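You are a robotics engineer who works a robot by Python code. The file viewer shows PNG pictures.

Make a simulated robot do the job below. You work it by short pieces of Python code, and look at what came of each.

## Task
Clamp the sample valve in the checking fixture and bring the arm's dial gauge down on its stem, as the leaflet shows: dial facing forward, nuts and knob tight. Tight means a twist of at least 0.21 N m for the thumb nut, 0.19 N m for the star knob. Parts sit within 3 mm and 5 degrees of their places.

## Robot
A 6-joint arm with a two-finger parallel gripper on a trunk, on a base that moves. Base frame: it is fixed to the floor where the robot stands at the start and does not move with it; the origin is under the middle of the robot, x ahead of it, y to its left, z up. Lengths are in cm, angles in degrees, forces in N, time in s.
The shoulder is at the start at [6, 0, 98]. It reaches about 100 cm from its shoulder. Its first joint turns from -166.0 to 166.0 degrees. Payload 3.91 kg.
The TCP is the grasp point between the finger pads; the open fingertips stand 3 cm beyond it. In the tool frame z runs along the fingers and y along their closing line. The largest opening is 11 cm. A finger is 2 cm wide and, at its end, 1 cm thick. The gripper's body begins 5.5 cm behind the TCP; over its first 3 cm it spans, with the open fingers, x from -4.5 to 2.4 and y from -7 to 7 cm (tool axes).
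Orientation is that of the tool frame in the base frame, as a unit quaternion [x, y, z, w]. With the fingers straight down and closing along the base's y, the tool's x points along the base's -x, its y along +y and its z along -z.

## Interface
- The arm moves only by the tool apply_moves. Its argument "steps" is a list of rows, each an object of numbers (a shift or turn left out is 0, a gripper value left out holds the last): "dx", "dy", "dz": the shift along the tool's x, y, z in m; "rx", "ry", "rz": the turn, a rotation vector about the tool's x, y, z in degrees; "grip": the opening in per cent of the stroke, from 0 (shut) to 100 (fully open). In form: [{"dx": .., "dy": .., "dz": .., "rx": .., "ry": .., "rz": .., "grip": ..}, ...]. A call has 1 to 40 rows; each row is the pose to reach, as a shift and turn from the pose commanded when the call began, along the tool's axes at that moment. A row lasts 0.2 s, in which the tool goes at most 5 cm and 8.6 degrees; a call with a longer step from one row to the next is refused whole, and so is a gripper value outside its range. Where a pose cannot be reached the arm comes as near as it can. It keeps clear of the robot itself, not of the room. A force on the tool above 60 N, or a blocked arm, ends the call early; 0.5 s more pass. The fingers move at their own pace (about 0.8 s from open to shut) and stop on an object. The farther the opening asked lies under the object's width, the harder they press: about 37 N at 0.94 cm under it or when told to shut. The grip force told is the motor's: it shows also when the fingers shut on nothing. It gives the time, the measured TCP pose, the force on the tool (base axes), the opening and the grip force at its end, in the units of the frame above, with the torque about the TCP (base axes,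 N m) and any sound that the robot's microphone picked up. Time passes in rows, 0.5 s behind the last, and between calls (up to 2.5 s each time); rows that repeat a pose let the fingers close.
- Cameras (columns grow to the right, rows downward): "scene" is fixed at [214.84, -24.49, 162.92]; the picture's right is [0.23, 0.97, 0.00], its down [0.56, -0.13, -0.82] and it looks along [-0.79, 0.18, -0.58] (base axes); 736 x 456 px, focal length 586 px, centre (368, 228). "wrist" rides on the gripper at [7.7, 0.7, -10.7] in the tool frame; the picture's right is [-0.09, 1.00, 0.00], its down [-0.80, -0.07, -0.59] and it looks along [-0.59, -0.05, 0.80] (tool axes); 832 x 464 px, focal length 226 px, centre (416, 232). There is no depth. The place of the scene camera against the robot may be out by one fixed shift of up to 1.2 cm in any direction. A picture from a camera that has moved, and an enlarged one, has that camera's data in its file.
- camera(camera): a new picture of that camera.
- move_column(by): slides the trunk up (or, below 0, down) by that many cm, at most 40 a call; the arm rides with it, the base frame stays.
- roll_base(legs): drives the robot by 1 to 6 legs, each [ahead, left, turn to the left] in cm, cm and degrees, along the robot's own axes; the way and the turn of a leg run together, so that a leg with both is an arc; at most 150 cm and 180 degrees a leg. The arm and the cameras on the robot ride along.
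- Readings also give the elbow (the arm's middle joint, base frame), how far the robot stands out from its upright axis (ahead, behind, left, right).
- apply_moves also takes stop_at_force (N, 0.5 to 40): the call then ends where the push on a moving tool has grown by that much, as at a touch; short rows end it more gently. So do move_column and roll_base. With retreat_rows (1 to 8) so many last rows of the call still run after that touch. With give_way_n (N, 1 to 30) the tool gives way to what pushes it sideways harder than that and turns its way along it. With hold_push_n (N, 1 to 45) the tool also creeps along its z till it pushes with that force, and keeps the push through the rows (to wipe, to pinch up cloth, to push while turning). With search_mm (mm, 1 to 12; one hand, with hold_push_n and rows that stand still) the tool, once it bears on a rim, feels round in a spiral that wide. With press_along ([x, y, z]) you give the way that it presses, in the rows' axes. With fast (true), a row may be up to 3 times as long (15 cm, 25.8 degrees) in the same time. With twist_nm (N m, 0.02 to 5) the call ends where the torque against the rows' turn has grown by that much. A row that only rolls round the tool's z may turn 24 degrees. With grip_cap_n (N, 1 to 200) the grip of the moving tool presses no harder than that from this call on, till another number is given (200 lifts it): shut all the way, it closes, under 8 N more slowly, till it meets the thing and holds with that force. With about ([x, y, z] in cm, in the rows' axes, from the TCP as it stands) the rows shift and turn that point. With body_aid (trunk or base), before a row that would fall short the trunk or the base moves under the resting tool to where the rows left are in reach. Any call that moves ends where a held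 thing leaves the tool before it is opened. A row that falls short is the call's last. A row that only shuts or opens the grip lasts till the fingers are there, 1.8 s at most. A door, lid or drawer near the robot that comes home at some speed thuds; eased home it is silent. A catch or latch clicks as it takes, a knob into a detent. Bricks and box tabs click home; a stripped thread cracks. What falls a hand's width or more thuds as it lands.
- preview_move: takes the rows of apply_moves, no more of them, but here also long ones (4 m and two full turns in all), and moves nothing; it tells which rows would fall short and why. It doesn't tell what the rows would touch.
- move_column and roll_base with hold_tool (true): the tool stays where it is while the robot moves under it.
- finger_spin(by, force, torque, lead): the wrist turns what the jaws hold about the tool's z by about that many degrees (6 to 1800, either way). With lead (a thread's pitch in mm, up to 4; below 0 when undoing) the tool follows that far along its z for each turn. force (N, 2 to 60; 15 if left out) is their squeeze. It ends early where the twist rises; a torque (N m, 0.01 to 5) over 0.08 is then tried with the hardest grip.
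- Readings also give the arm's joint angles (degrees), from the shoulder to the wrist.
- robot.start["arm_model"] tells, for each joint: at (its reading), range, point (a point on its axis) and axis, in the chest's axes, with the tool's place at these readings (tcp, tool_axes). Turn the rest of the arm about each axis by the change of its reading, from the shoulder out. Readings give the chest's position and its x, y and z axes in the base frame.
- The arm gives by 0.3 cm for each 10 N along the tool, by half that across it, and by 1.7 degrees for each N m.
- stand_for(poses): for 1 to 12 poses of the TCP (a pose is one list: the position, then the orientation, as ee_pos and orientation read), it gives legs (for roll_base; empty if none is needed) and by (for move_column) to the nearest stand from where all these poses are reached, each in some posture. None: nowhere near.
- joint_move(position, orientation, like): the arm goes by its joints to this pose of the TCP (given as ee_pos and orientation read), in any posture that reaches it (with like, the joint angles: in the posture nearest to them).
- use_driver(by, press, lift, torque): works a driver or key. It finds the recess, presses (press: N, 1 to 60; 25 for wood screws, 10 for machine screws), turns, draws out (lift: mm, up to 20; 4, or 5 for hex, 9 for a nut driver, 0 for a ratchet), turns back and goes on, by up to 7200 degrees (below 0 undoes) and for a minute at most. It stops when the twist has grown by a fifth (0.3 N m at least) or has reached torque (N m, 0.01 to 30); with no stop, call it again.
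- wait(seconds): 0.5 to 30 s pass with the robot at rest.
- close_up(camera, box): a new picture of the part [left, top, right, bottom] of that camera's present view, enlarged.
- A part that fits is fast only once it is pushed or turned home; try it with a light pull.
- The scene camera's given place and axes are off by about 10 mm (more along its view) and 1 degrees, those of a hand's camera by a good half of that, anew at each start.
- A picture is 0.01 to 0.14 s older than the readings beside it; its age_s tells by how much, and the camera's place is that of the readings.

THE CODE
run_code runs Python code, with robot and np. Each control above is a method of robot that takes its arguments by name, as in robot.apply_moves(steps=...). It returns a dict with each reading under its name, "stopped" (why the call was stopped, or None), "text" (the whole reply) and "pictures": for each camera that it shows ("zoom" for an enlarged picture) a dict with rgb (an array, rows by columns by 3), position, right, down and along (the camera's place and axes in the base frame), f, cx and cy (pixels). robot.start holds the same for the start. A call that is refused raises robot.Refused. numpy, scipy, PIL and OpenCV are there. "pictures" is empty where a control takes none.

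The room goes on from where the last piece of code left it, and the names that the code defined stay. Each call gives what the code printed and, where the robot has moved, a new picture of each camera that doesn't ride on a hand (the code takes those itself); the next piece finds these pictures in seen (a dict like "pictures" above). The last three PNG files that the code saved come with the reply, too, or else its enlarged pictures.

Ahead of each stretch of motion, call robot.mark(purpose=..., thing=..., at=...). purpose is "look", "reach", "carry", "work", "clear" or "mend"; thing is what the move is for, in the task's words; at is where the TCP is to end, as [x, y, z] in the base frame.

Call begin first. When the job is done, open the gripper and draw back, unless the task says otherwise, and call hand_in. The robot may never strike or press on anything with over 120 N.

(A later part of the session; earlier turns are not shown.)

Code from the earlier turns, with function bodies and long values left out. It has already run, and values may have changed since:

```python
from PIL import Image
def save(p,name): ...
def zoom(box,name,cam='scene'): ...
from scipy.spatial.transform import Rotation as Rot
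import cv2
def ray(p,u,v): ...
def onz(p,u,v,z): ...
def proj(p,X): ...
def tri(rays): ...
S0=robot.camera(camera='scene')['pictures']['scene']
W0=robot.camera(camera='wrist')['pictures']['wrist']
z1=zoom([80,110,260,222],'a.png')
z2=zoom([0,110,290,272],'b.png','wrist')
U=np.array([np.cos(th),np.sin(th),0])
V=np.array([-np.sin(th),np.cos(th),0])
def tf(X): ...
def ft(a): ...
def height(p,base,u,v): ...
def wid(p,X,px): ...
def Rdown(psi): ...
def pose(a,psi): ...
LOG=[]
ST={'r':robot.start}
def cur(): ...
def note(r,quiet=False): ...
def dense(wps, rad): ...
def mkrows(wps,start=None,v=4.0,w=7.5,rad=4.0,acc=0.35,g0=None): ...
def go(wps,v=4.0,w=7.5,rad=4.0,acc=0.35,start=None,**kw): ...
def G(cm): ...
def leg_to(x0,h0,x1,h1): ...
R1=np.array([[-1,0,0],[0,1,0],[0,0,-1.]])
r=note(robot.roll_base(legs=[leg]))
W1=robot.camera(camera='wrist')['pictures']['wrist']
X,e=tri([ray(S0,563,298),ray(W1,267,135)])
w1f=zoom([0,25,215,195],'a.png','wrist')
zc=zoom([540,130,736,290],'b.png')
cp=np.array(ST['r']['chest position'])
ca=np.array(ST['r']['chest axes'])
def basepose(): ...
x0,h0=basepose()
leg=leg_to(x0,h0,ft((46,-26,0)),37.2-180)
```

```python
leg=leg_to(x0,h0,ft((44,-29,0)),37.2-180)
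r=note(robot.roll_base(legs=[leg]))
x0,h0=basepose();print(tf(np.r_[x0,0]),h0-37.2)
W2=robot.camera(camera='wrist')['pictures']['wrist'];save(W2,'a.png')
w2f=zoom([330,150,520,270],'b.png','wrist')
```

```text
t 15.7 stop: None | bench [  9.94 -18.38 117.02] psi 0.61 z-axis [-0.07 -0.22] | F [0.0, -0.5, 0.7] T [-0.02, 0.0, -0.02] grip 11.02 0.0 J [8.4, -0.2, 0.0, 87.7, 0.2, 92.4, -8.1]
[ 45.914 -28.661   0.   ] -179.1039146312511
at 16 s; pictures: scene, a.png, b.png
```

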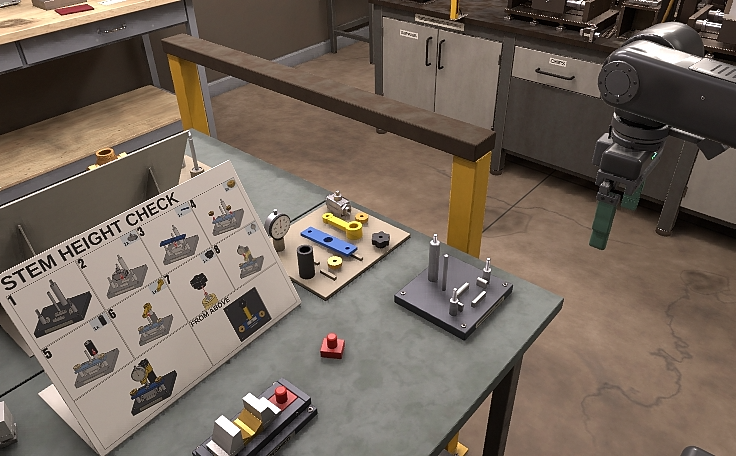

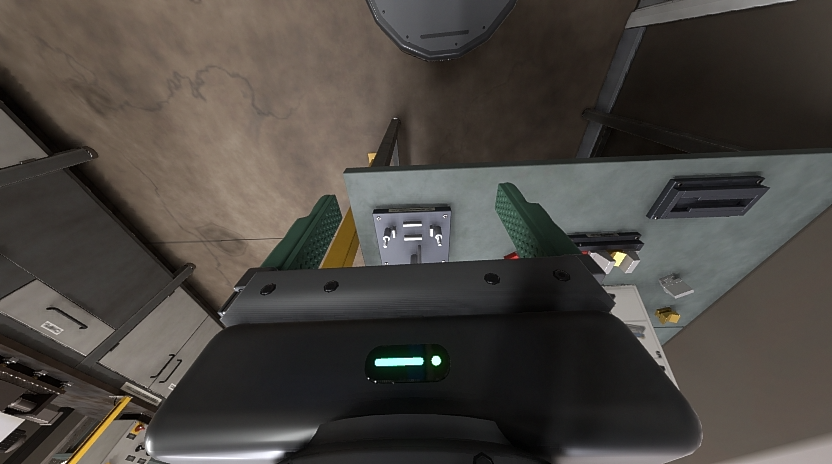

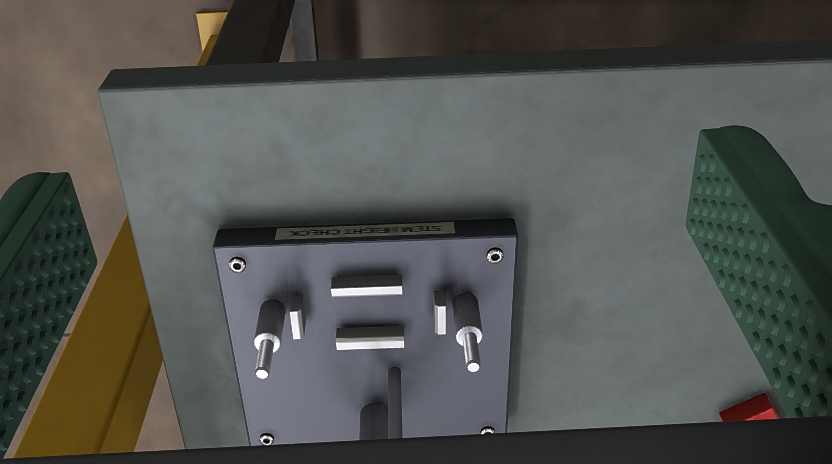

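```python
w2l=zoom([350,100,450,175],'a.png','wrist')
print('leg',tf(onz(W2,397,119,0)),tf(onz(W2,586,114,0)))
print('edge',tf(onz(W2,344,173,84.5)),tf(onz(W2,830,153,84.5)),tf(onz(W2,480,166,84.5)))
zh2=zoom([520,20,736,260],'b.png')
zh2b=zoom([570,170,670,255],'c.png')
R_2=ST['r']
```

```text
leg [-4.371 -7.759  0.   ] [  -9.613 -103.661    0.   ]
edge [ 1.256 -3.407 84.5  ] [ -2.136 -96.221  84.5  ] [  0.558 -30.274  84.5  ]
at 16 s; pictures: a.png, b.png, c.png
```

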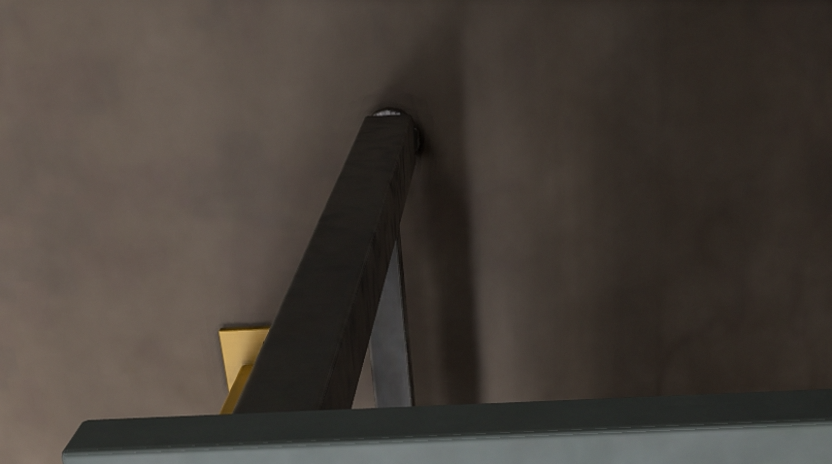

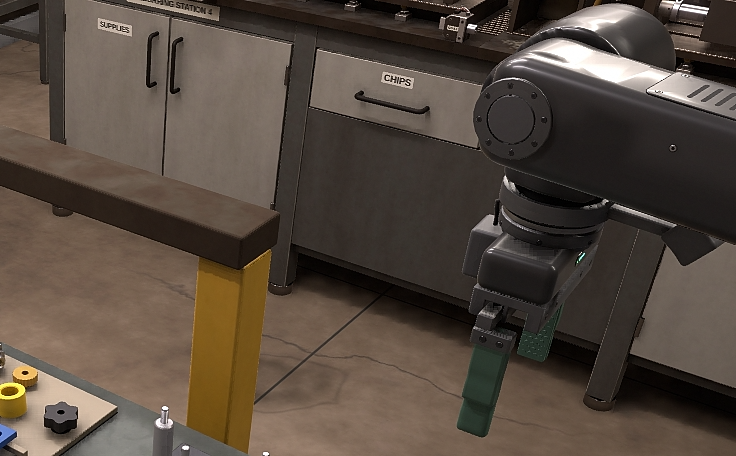

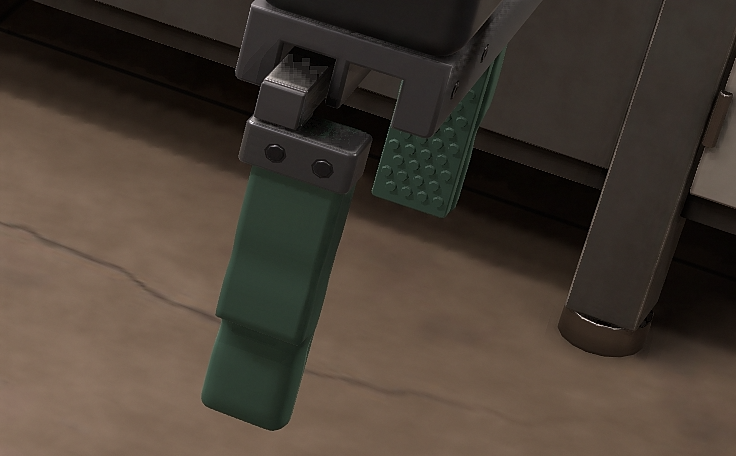

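```python
leg=leg_to(x0,h0,ft((22,-30.5,0)),h0);print(leg)
r=note(robot.roll_base(legs=[leg]))
x0,h0=basepose();print(tf(np.r_[x0,0]),h0-37.2)
W3=robot.camera(camera='wrist')['pictures']['wrist'];save(W3,'a.png')
R_3=ST['r']
```

```text
[23.939471788310893, 1.464789884573968, 0.0]
t 17.6 stop: None | bench [-13.891 -20.202 117.02 ] psi 0.61 z-axis [-0.07 -0.22] | F [0.5, 0.0, 0.0] T [0.01, 0.02, -0.01] grip 11.02 0.1 J [8.4, -0.2, 0.0, 87.7, 0.2, 92.5, -8.1]
[ 22.032 -30.533   0.   ] -179.10037940848053
at 18 s; pictures: scene, a.png
```

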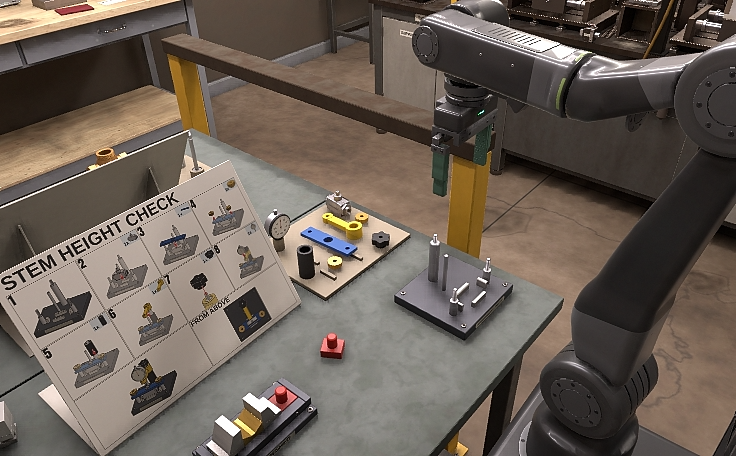

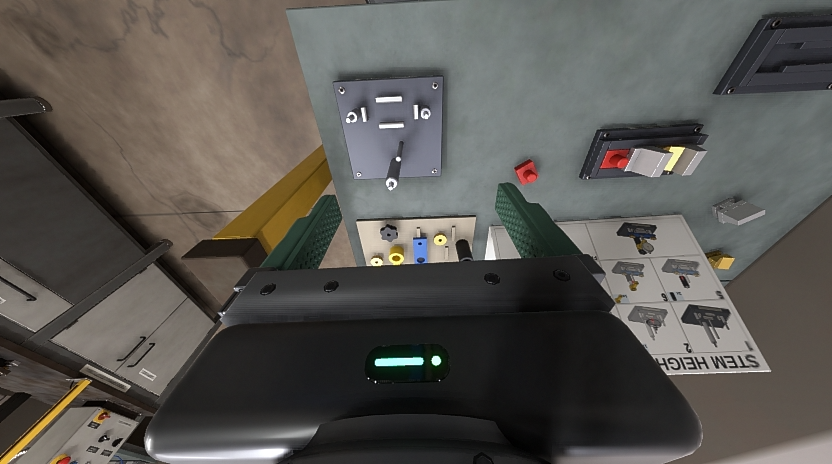

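```python
import time
def mosaic(cam,box,s=5):
    Wd,Ht=(832,464) if cam=='wrist' else (736,456)
    base=robot.camera(camera=cam)['pictures'][cam]
    l,t,r_,b=box; f=base['f']*s
    cx=(base['cx']-l)*s; cy=(base['cy']-t)*s
    out=np.zeros((int((b-t)*s),int((r_-l)*s),3),np.uint8)
    tw,thh=Wd/s,Ht/s
    nx=int(np.ceil((r_-l)/(tw-3)));ny=int(np.ceil((b-t)/(thh-3)))
    for i in range(nx):
        for j in range(ny):
            a=min(max(l-1+i*(tw-3),0),Wd-tw);c=min(max(t-1+j*(thh-3),0),Ht-thh)
            p=robot.close_up(camera=cam,box=[float(a),float(c),float(a+tw),float(c+thh)])['pictures']['zoom']
            k=f/p['f']
            M=np.array([[k,0,cx-0.5-k*(p['cx']-0.5)],[0,k,cy-0.5-k*(p['cy']-0.5)]])
            im=cv2.warpAffine(p['rgb'],M,out.shape[1::-1],flags=cv2.INTER_CUBIC)
            m=np.zeros(p['rgb'].shape[:2],np.uint8);m[3:-3,3:-3]=255
            m=cv2.warpAffine(m,M,out.shape[1::-1],flags=cv2.INTER_NEAREST)>0
            out[m]=im[m]
    q={k:np.array(base[k]) for k in('position','right','down','along')}
    q.update(rgb=out,f=f,cx=cx,cy=cy,cam=cam,read={k:v for k,v in ST['r'].items() if k not in('pictures','text')})
    return q
t0=time.time()
M3=mosaic('wrist',[320,60,490,275],5);print(time.time()-t0,M3['rgb'].shape)
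save(M3,'a.png')
zh3=zoom([405,110,525,200],'b.png')
zlf=zoom([595,210,775,380],'c.png','wrist')
```

```text
4.105608224868774 (1075, 850, 3)
at 18 s; pictures: a.png, b.png, c.png
```

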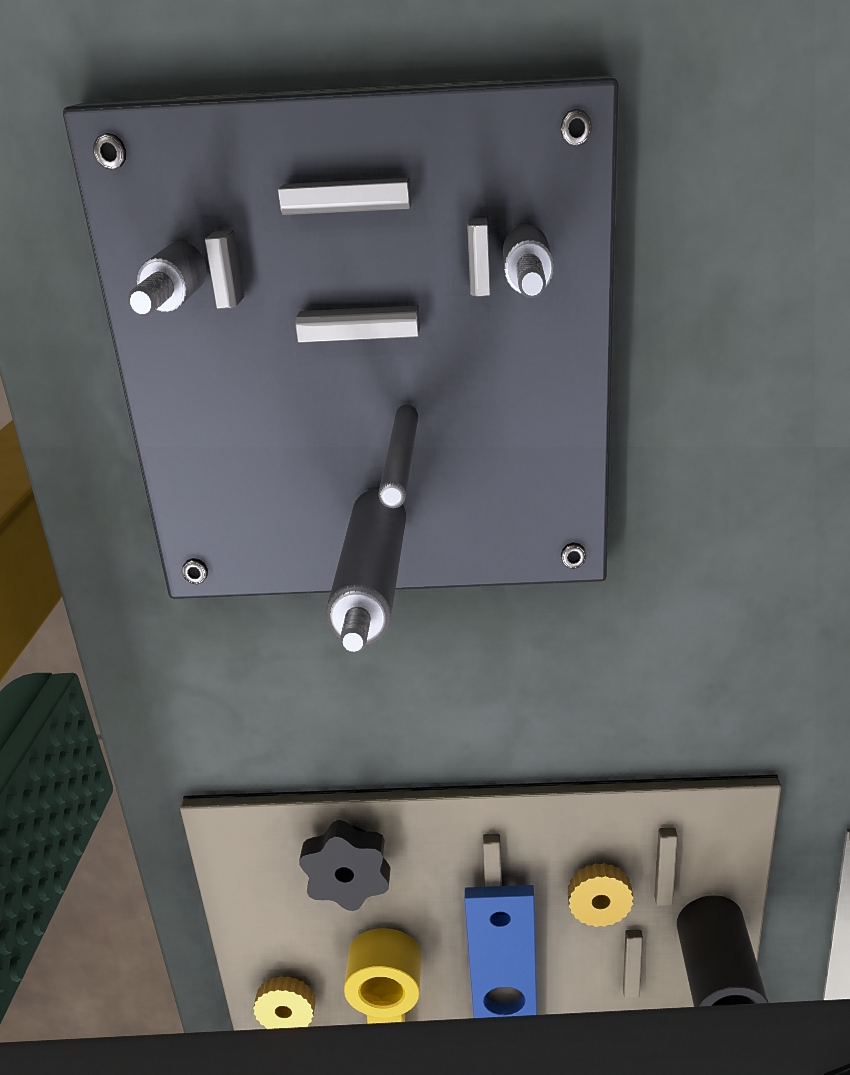

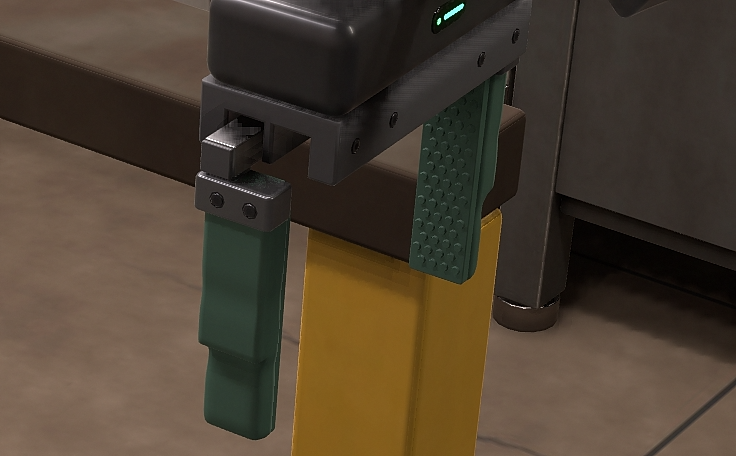

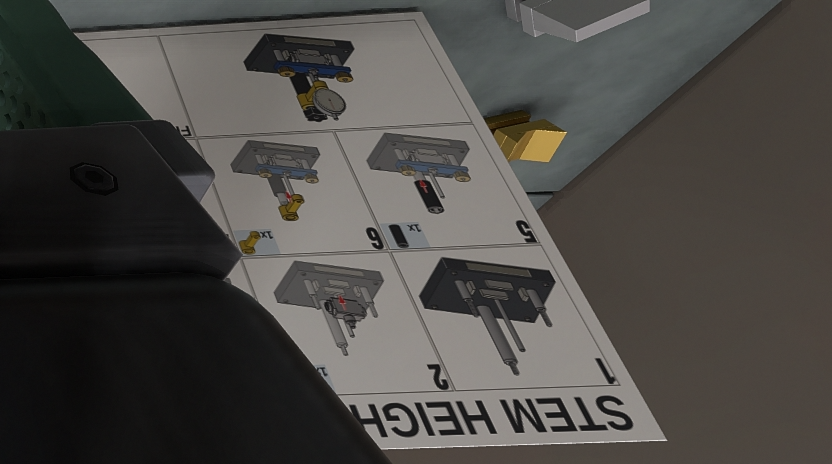

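```python
SF=mosaic('scene',[385,225,525,345],6)
STR=mosaic('scene',[258,183,414,303],6)
SL=mosaic('scene',[0,155,305,456],6)
# rectify leaflet using its plane
A=onz(S0,300,303,84);B=onz(S0,100,456,84)
o,d=ray(S0,229,160);ex=(A-B)/np.linalg.norm(A-B);t=((A-o)@ex)/(d@ex);T=o+t*d;print(tf(A),tf(T),np.linalg.norm(T-A))
ey=(A-T)/np.linalg.norm(A-T)
Wl=np.linalg.norm(A-B);Hl=np.linalg.norm(A-T);k=50
src=np.float32([proj(SL,T-ex*Wl),proj(SL,T),proj(SL,A),proj(SL,B)]);dst=np.float32([[0,0],[Wl*k,0],[Wl*k,Hl*k],[0,Hl*k]])
L=cv2.warpPerspective(SL['rgb'],cv2.getPerspectiveTransform(src,dst),(int(Wl*k),int(Hl*k)),flags=cv2.INTER_CUBIC)
L=np.clip(L.astype(float)*1.45,0,255).astype(np.uint8)
print(L.shape)
h,w=L.shape[:2]
Image.fromarray(L[150:1050,:w//2+30]).save('a.png');Image.fromarray(L[150:1050,w//2-30:]).save('b.png');Image.fromarray(L[1000:,300:w-200]).save('c.png')
```

```text
[-39.2   -34.525  84.   ] [-54.849 -34.843 110.564] 30.83236287454046
(1541, 2152, 3)
at 18 s; pictures: a.png, b.png, c.png
```

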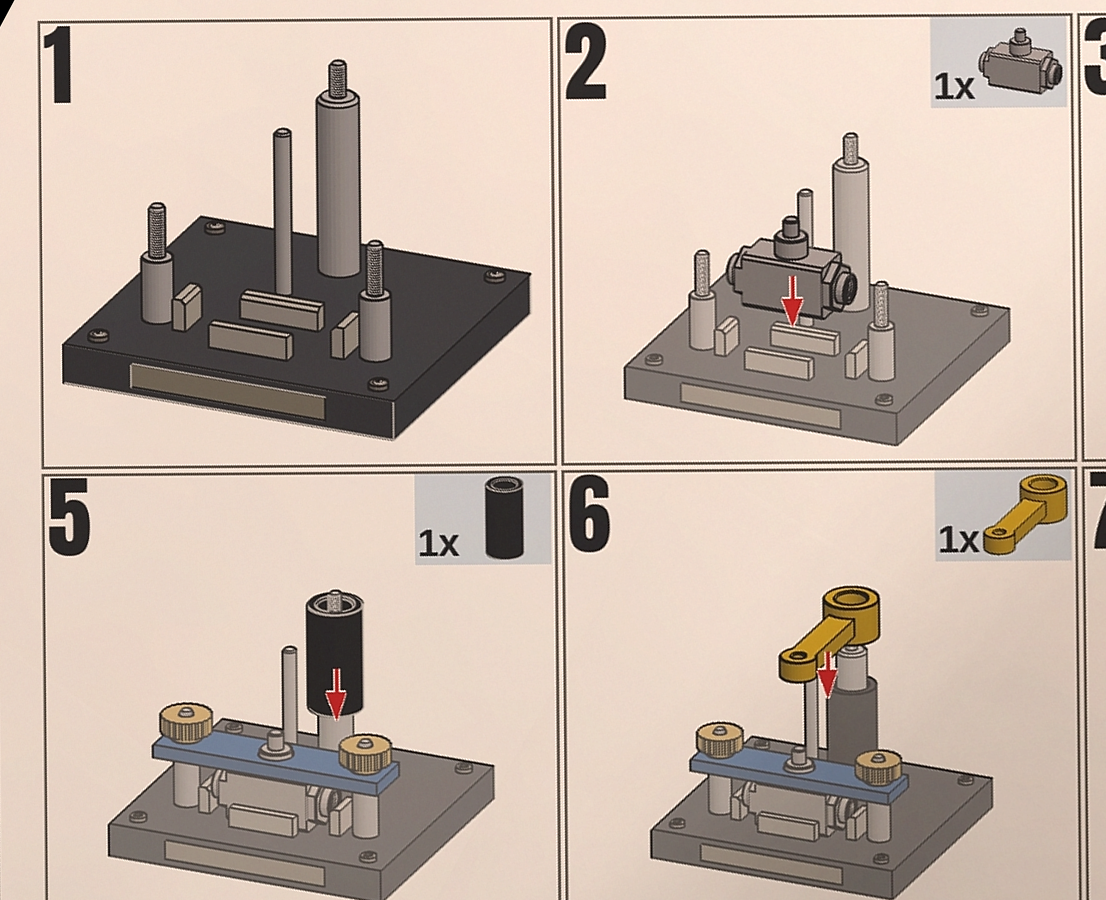

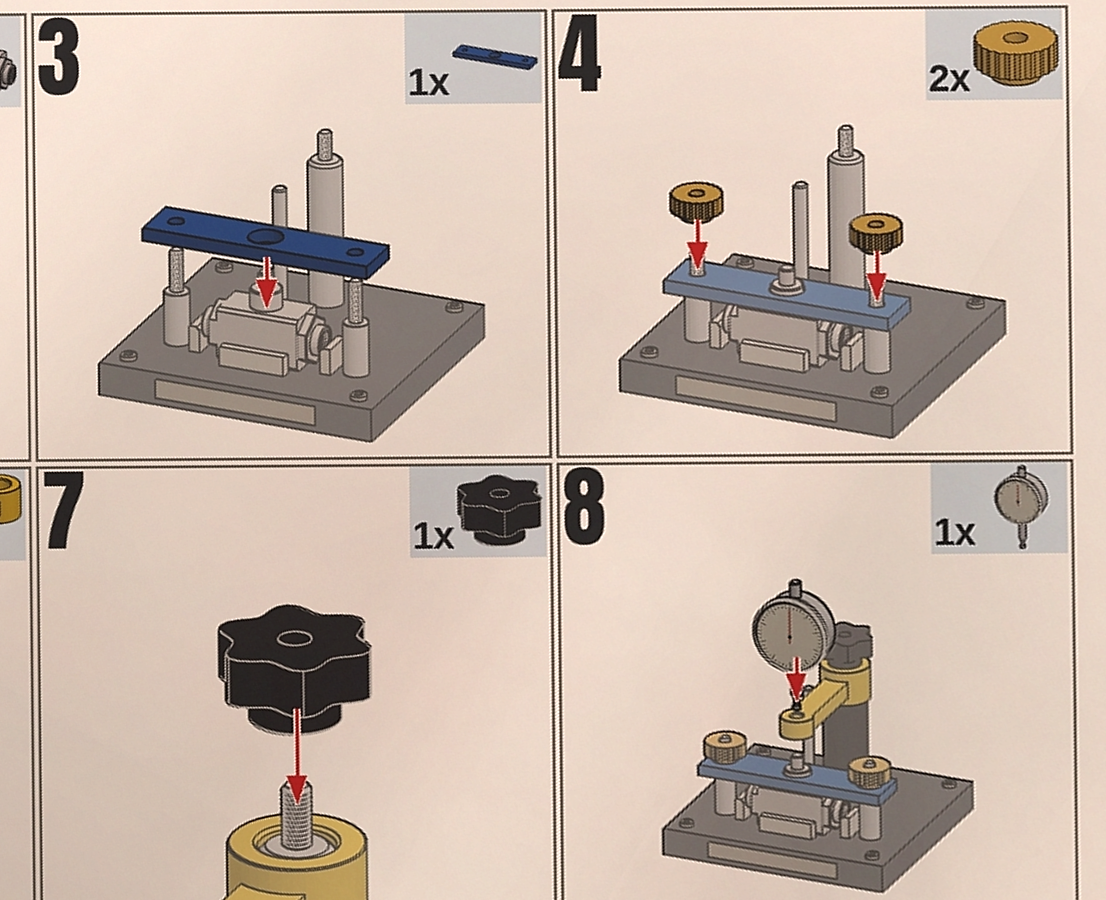

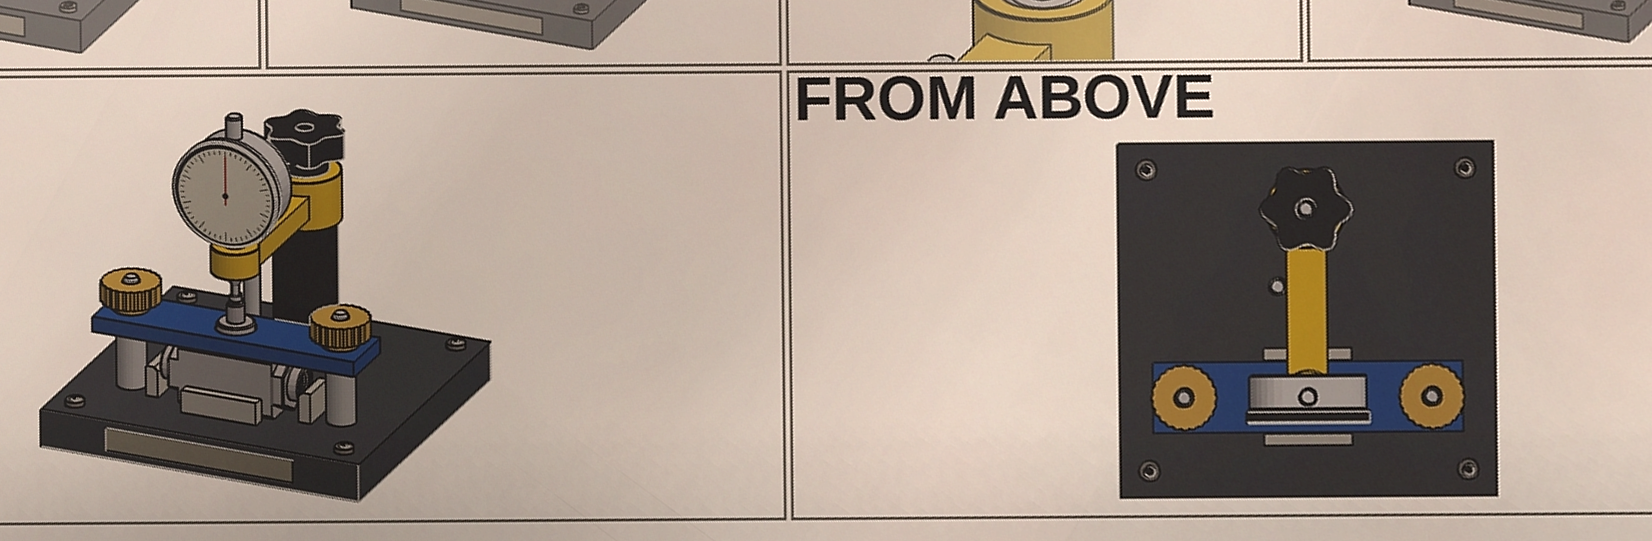

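```python
def camR(p): 
    M=np.column_stack([p['right'],p['down'],p['along']]);u_,s_,vt=np.linalg.svd(M);return u_@vt
for Wp,rd in [(W0,robot.start),(W1,LOG[1]),(W2,R_2),(W3,R_3)]:
    p=np.array(rd['ee_pos']);R=Rot.from_quat(rd['orientation']).as_matrix()
    print(R.T@(Wp['position']-p),np.degrees(Rot.from_matrix(R.T@camR(Wp)).as_rotvec()),rd['ee_pos'],rd['orientation'])
MF3=mosaic('wrist',[255,175,585,300],5);save(MF3,'b.png')
robot.mark(purpose='reach',thing='sample valve',at=[float(x) for x in ft((-54,-7,89))])
go([(ft((-25,-15,105)),Rdown(0),G(8))])
M4=mosaic('wrist',[290,10,530,275],5);save(M4,'a.png')
```

```text
[  7.801   0.661 -10.5  ] [-27.481 -30.175  91.546] [73.59, 8.53, 116.44] [0.045, 0.999, 0.0, 0.0]
[  7.768   0.548 -10.684] [-27.657 -30.149  91.54 ] [141.1, 60.19, 117.05] [0.015, 1.0, 0.001, 0.001]
[  7.566   0.695 -10.647] [-27.595 -30.309  91.49 ] [157.77, 24.33, 117.02] [0.946, 0.324, 0.0, 0.002]
[  7.719   0.776 -10.687] [-27.514 -30.311  91.52 ] [139.89, 8.47, 117.02] [0.946, 0.324, 0.0, 0.002]
t 19.4 stop: None | bench [-25.057 -15.066 105.03 ] psi -0.00 z-axis [-0.11  0.04] | F [0.8, 1.2, 0.3] T [-0.02, 0.03, 0.03] grip 8.0 0.0 J [13.2, 20.1, 0.0, 85.4, 0.0, 74.3, -12.3]
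at 19 s; pictures: scene, b.png, a.png
```

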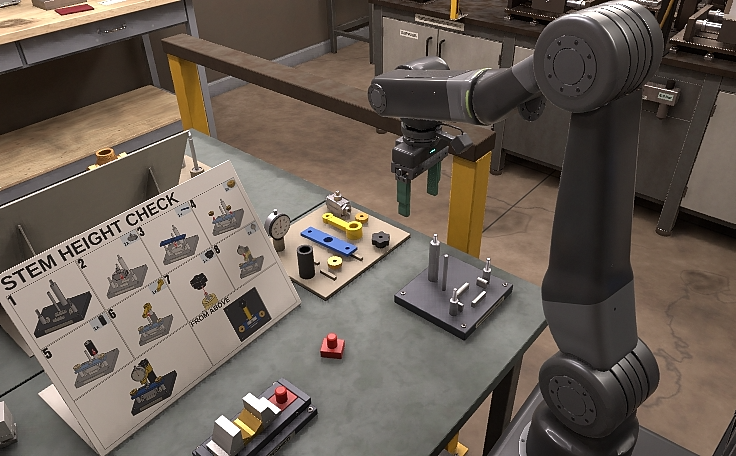

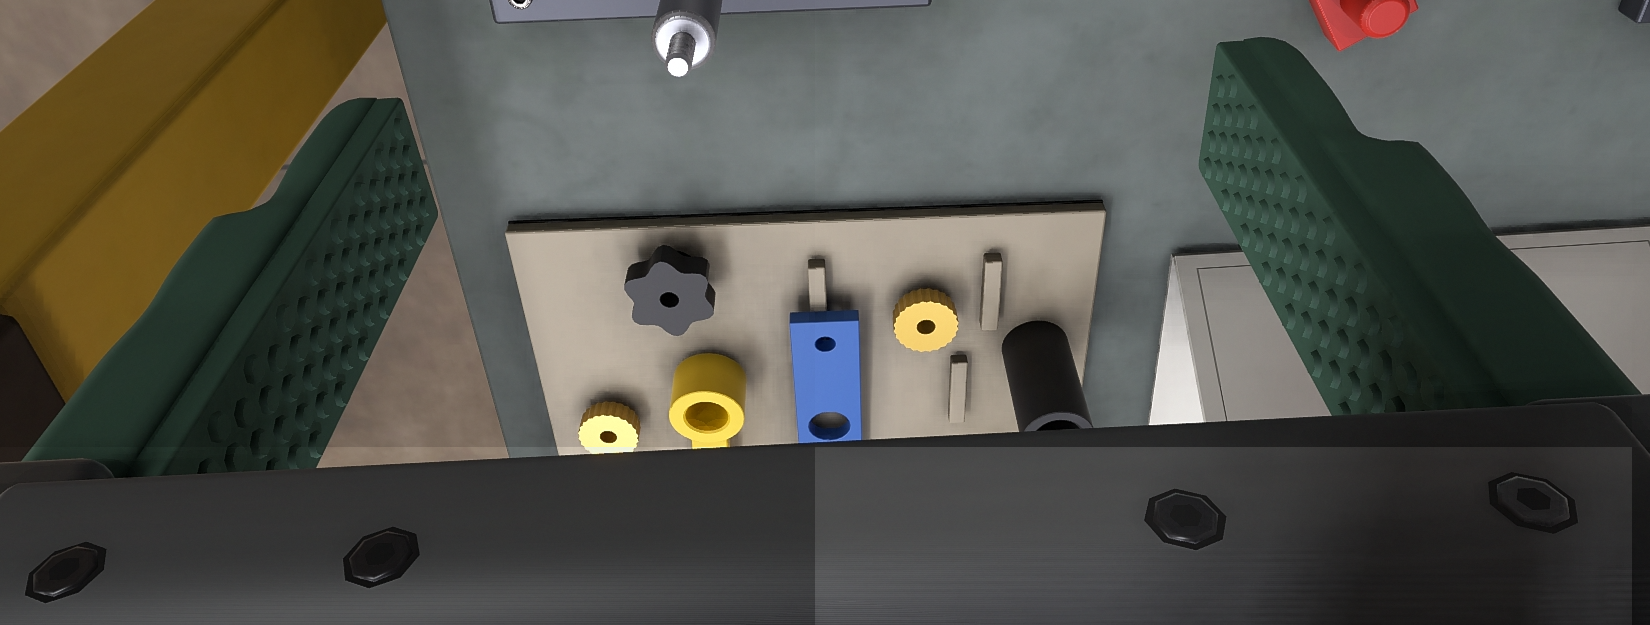

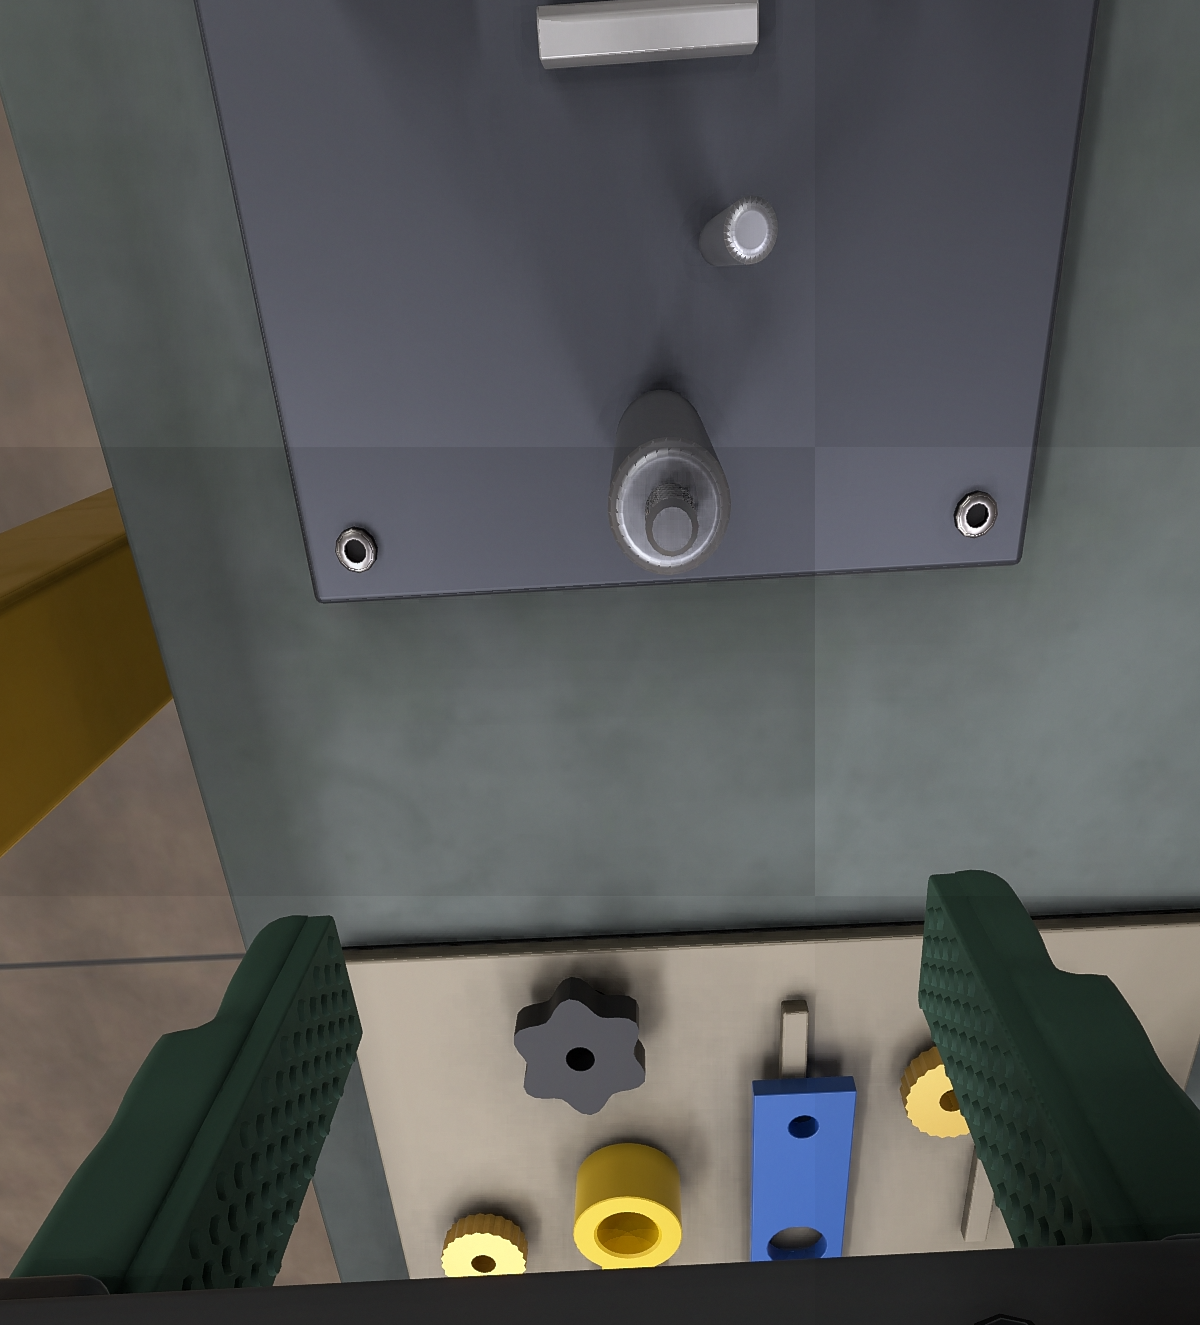

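```python
SH4=mosaic('scene',[380,130,465,225],6);save(SH4,'b.png')
W4=robot.camera(camera='wrist')['pictures']['wrist']
for q in [(0,0)]:
    p,R=cur();print(R.T@(W4['position']-p),np.degrees(Rot.from_matrix(R.T@camR(W4)).as_rotvec()))
go([(ft((-45,-13,101)),Rdown(0),G(7))])
M5=mosaic('wrist',[240,60,600,275],4);save(M5,'a.png')
SH5=mosaic('scene',[305,105,400,205],6);save(SH5,'c.png')
p,R=cur();print(R.T@(M5['position']-p),np.degrees(Rot.from_matrix(R.T@camR(M5)).as_rotvec()))
```

```text
[  7.557   0.76  -10.755] [-27.523 -30.075  91.57 ]
t 22.2 stop: None | bench [-45.053 -12.945 101.12 ] psi -0.00 z-axis [-0.11  0.04] | F [0.7, 0.1, -1.5] T [-0.04, 0.0, 0.0] grip 7.01 0.0 J [11.2, 46.7, 0.0, 50.5, 0.0, 82.7, -10.3]
[  7.766   0.668 -10.485] [-27.585 -30.135  91.525]
at 22 s; pictures: scene, b.png, a.png, c.png
```

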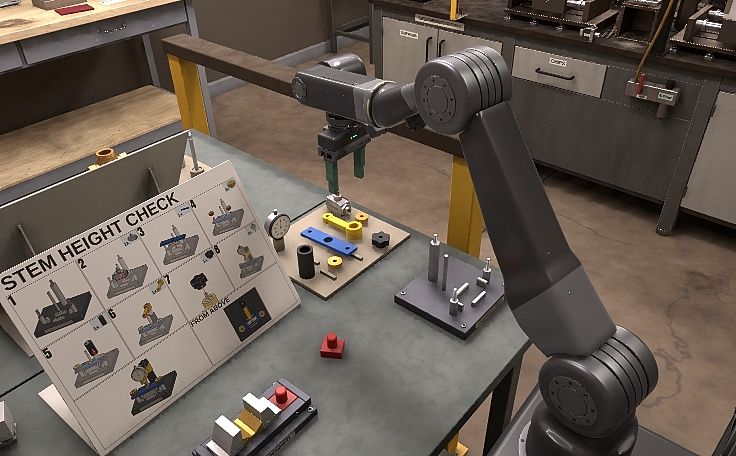

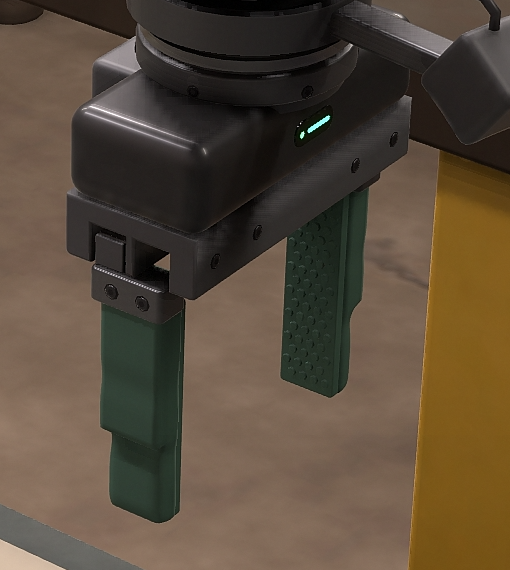

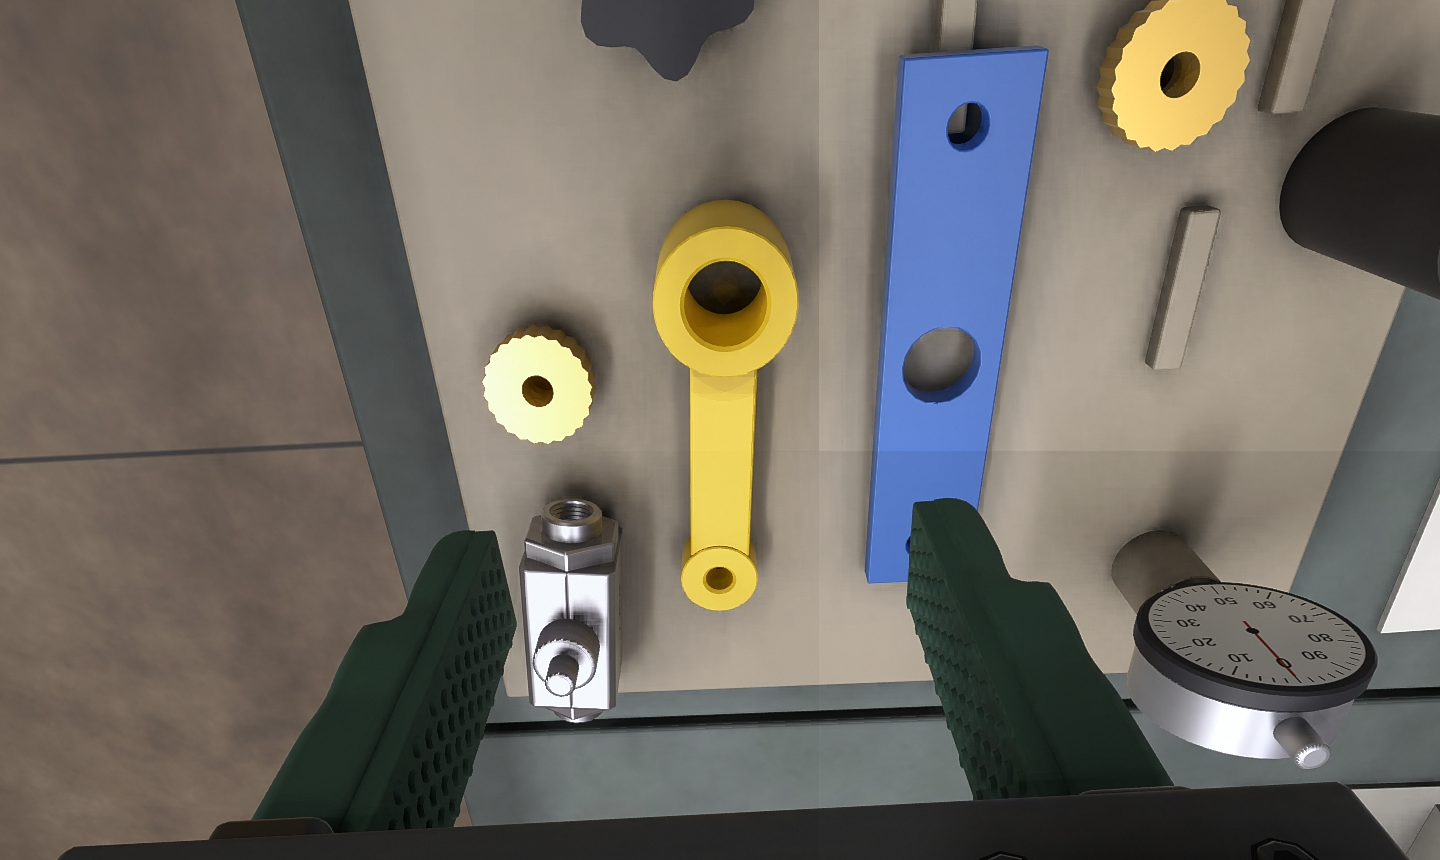

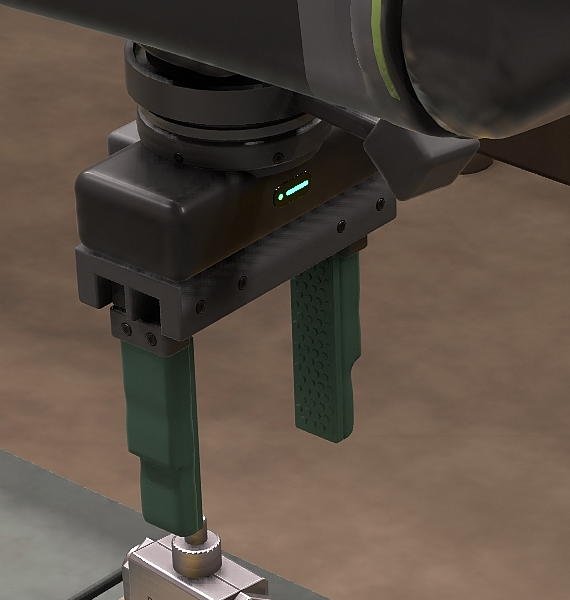

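```python
from scipy.optimize import least_squares
from scipy.ndimage import map_coordinates,gaussian_filter
M5=mosaic('wrist',[240,0,660,275],5)
def projN(p,X):
    d=np.atleast_2d(X)-np.array(p['position']); a=d@np.array(p['along'])
    return np.c_[p['cx']+p['f']*(d@np.array(p['right']))/a,p['cy']+p['f']*(d@np.array(p['down']))/a]
def samp(p,X,sig=0.7):
    key='_g%.2f'%sig
    if key not in p: p[key]=[gaussian_filter(p['rgb'][:,:,c].astype(float),sig) for c in range(3)]
    q=projN(p,X.reshape(-1,3))-0.5
    return np.stack([map_coordinates(g,[q[:,1],q[:,0]],order=1,mode='nearest') for g in p[key]],-1).reshape(X.shape[:-1]+(3,))
DBG=[]
def circ(p,uv,z,r,pol=0,tol=0.3,fixr=False,arc=None,name='',n=None,X0=None):
    # fit a circle lying in plane (normal n, default up) ; returns pixel of centre, 3D centre, radius
    c=onz(p,uv[0],uv[1],z) if X0 is None else np.array(X0,float)
    if n is None: e1,e2=U,V
    else:
        n=np.array(n)/np.linalg.norm(n);e1=np.cross(n,V if abs(n@V)<0.9 else U);e1/=np.linalg.norm(e1);e2=np.cross(n,e1)
    an=np.radians(np.arange(0,360,4.)) if arc is None else np.radians(np.concatenate([np.arange(a,b,3.) for a,b in arc]))
    D=np.cos(an)[:,None]*e1+np.sin(an)[:,None]*e2;rr=r
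    for it,tl in enumerate((tol,tol*0.6,tol*0.4)):
        rs=np.linspace(rr*(1-tl),rr*(1+tl),61)
        I=samp(p,c+D[:,None,:]*rs[None,:,None]);g=np.gradient(I,axis=1)
        s=np.linalg.norm(g,axis=2) if pol==0 else pol*g.sum(2)
        k=np.argmax(s[:,1:-1],1)+1;wt=np.clip(s[np.arange(len(k)),k],0,None);wt=np.clip(wt/(np.median(wt)+1e-9),0,1)
        xy=np.c_[np.cos(an),np.sin(an)]*rs[k][:,None]
        f=lambda a:wt*(np.linalg.norm(xy-a[:2],axis=1)-(r if fixr else a[2]))
        a=least_squares(f,[0,0,rr],loss='cauchy',f_scale=0.03*r).x
        E=c+xy[:,:1]*e1+xy[:,1:]*e2
        c=c+a[0]*e1+a[1]*e2;rr=r if fixr else a[2]
    q=proj(p,c);al=np.radians(np.arange(0,361,10.));ring=projN(p,c+rr*(np.cos(al)[:,None]*e1+np.sin(al)[:,None]*e2))
    h=max(np.abs(ring-q).max()*1.7,10);k=80/h
    im=cv2.warpAffine(p['rgb'],np.array([[k,0,80-0.5-k*(q[0]-0.5)],[0,k,80-0.5-k*(q[1]-0.5)]]),(160,160),flags=cv2.INTER_CUBIC).copy()
    for e in (ring-q)*k+79.5: cv2.circle(im,tuple(np.round(e*8).astype(int)),6,(255,0,0),-1,cv2.LINE_AA,3)
    cv2.drawMarker(im,(80,80),(0,255,0),cv2.MARKER_CROSS,7)
    cv2.putText(im,name,(2,12),0,0.42,(0,255,255),1,cv2.LINE_AA);DBG.append(im)
    return q,c,rr
def sheet(name='a.png',n=8):
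    ims=DBG+[np.zeros((160,160,3),np.uint8)]*((-len(DBG))%n)
    Image.fromarray(np.vstack([np.hstack(ims[i:i+n]) for i in range(0,len(ims),n)])).save(name);DBG.clear()
save(SF,'a.png');save(STR,'b.png');save(M5,'c.png')
```

```text
at 22 s; pictures: a.png, b.png
```

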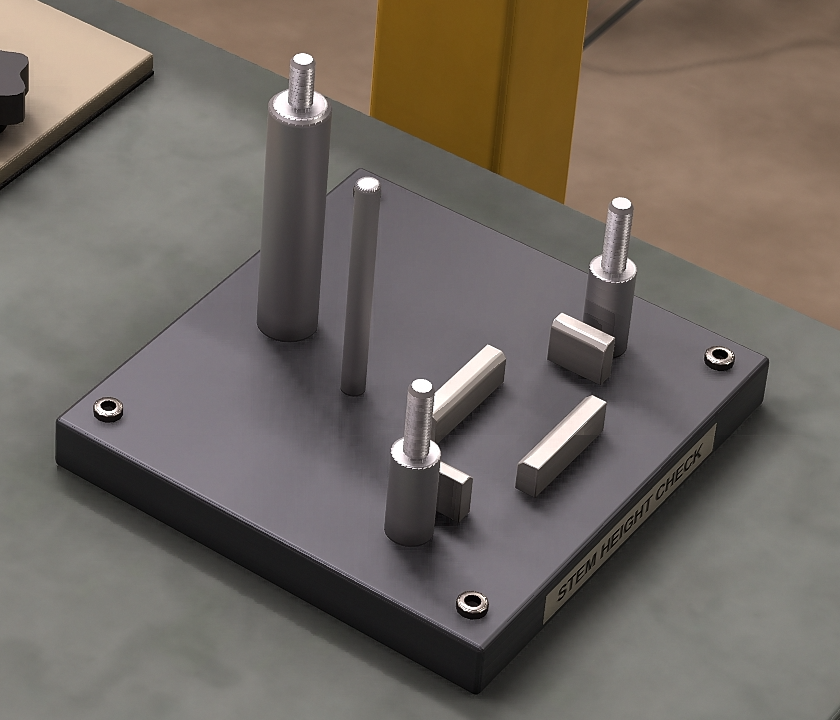

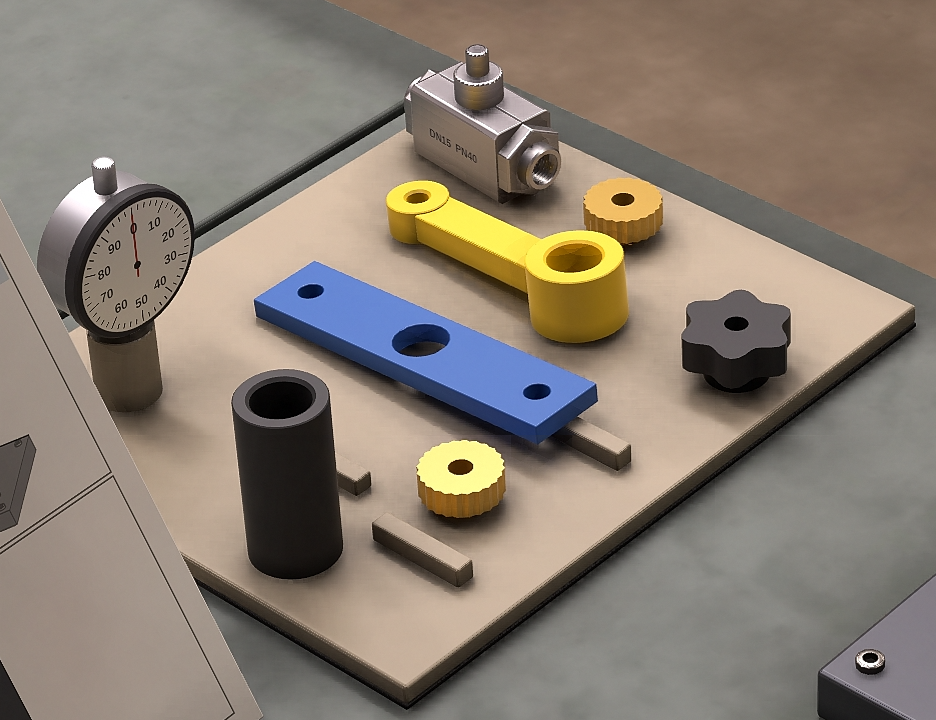

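```python
for p_,c_,rd in [(w1f,'wrist',LOG[1]),(w2f,'wrist',R_2),(zh3,'scene',R_3),(zh2,'scene',R_2),(zh2b,'scene',R_2),(z2,'wrist',robot.start),(z1,'scene',robot.start)]:
    p_['cam']=c_;p_['read']={k:v for k,v in rd.items() if k not in('pictures','text')}
VW=dict(SF=SF,STR=STR,M3=M3,M4=M4,M5=M5,w1f=w1f,w2f=w2f)
FE=dict(sFL=(86.3,0.23,1),sFR=(86.3,0.23,1),sBL=(86.3,0.23,1),sBR=(86.3,0.23,1),studR=(91.9,0.3,-1),studL=(91.9,0.3,-1),pin=(94.6,0.28,-1),col=(97,0.3,-1),
 knob=(87.5,0.42,1),nut1=(86.2,0.42,1),nut2=(86.2,0.42,1),hub=(87.8,1.9,0),eye=(86.7,0.44,0),barF=(86.9,0.48,1),barC=(86.5,1.03,0),barB=(86,0.48,1),vstem=(90.5,0.3,-1),dcap=(95.2,0.3,-1),spacer=(91.7,1.6,0))
c5=lambda x,y:(x*1.25,y*1.25+300)
INI=dict(SF=dict(sBL=(108,406),sFL=(472,601),sFR=(720,354),col=(302,60),pin=(368,184),studR=(621,203),studL=(421,386)),
 M3=dict(sFR=(109,151),sFL=(576,127),sBR=(194,572),sBL=(573,556),studR=(140,301),studL=(531,283),pin=(392,495),col=(352,642),knob=(344,874),nut1=(283,1011),nut2=(601,902),hub=(381,992),barF=(500,918)),
 M4=dict(sBR=(356,550),sBL=(976,513),pin=(752,229),col=(671,530),knob=(580,1058),nut1=(484,1263),hub=(628,1232),barF=(803,1126)),
 w2f=dict(sFR=(237,264),sFL=(495,255),studR=(262,373),studL=(473,366)),
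 w1f=dict(sBR=(190,62),sBL=(159,264),sFR=(489,273),sFL=(423,421),studR=(320,267),studL=(279,402),pin=(114,297)),
 STR=dict(knob=(736,323),nut1=(622,199),nut2=(460,467),hub=(575,255),eye=(417,197),barF=(537,391),barC=(421,340),barB=(310,291),vstem=(476,50),dcap=(103,162)),
 M5=dict(nut1=c5(537,391),nut2=c5(1179,74),hub=c5(724,301),eye=c5(719,579),barF=c5(967,126),barC=c5(941,365),vstem=c5(559,685),dcap=c5(1313,757)))
OBS={}
for vn,d in INI.items():
    for fn,uv in d.items():
        z,r_,pol=FE[fn]
        if vn=='M4' and fn in('col','pin'): pol=0
        q,c,rr=circ(VW[vn],uv,z,r_,pol,name=vn+' '+fn,tol=0.3 if r_<1 else 0.12);OBS[(vn,fn)]=q
sheet('a.png',9)
Image.fromarray(M5['rgb']).resize((1400,917)).save('b.png')
```

```text
at 22 s; pictures: a.png, b.png
```

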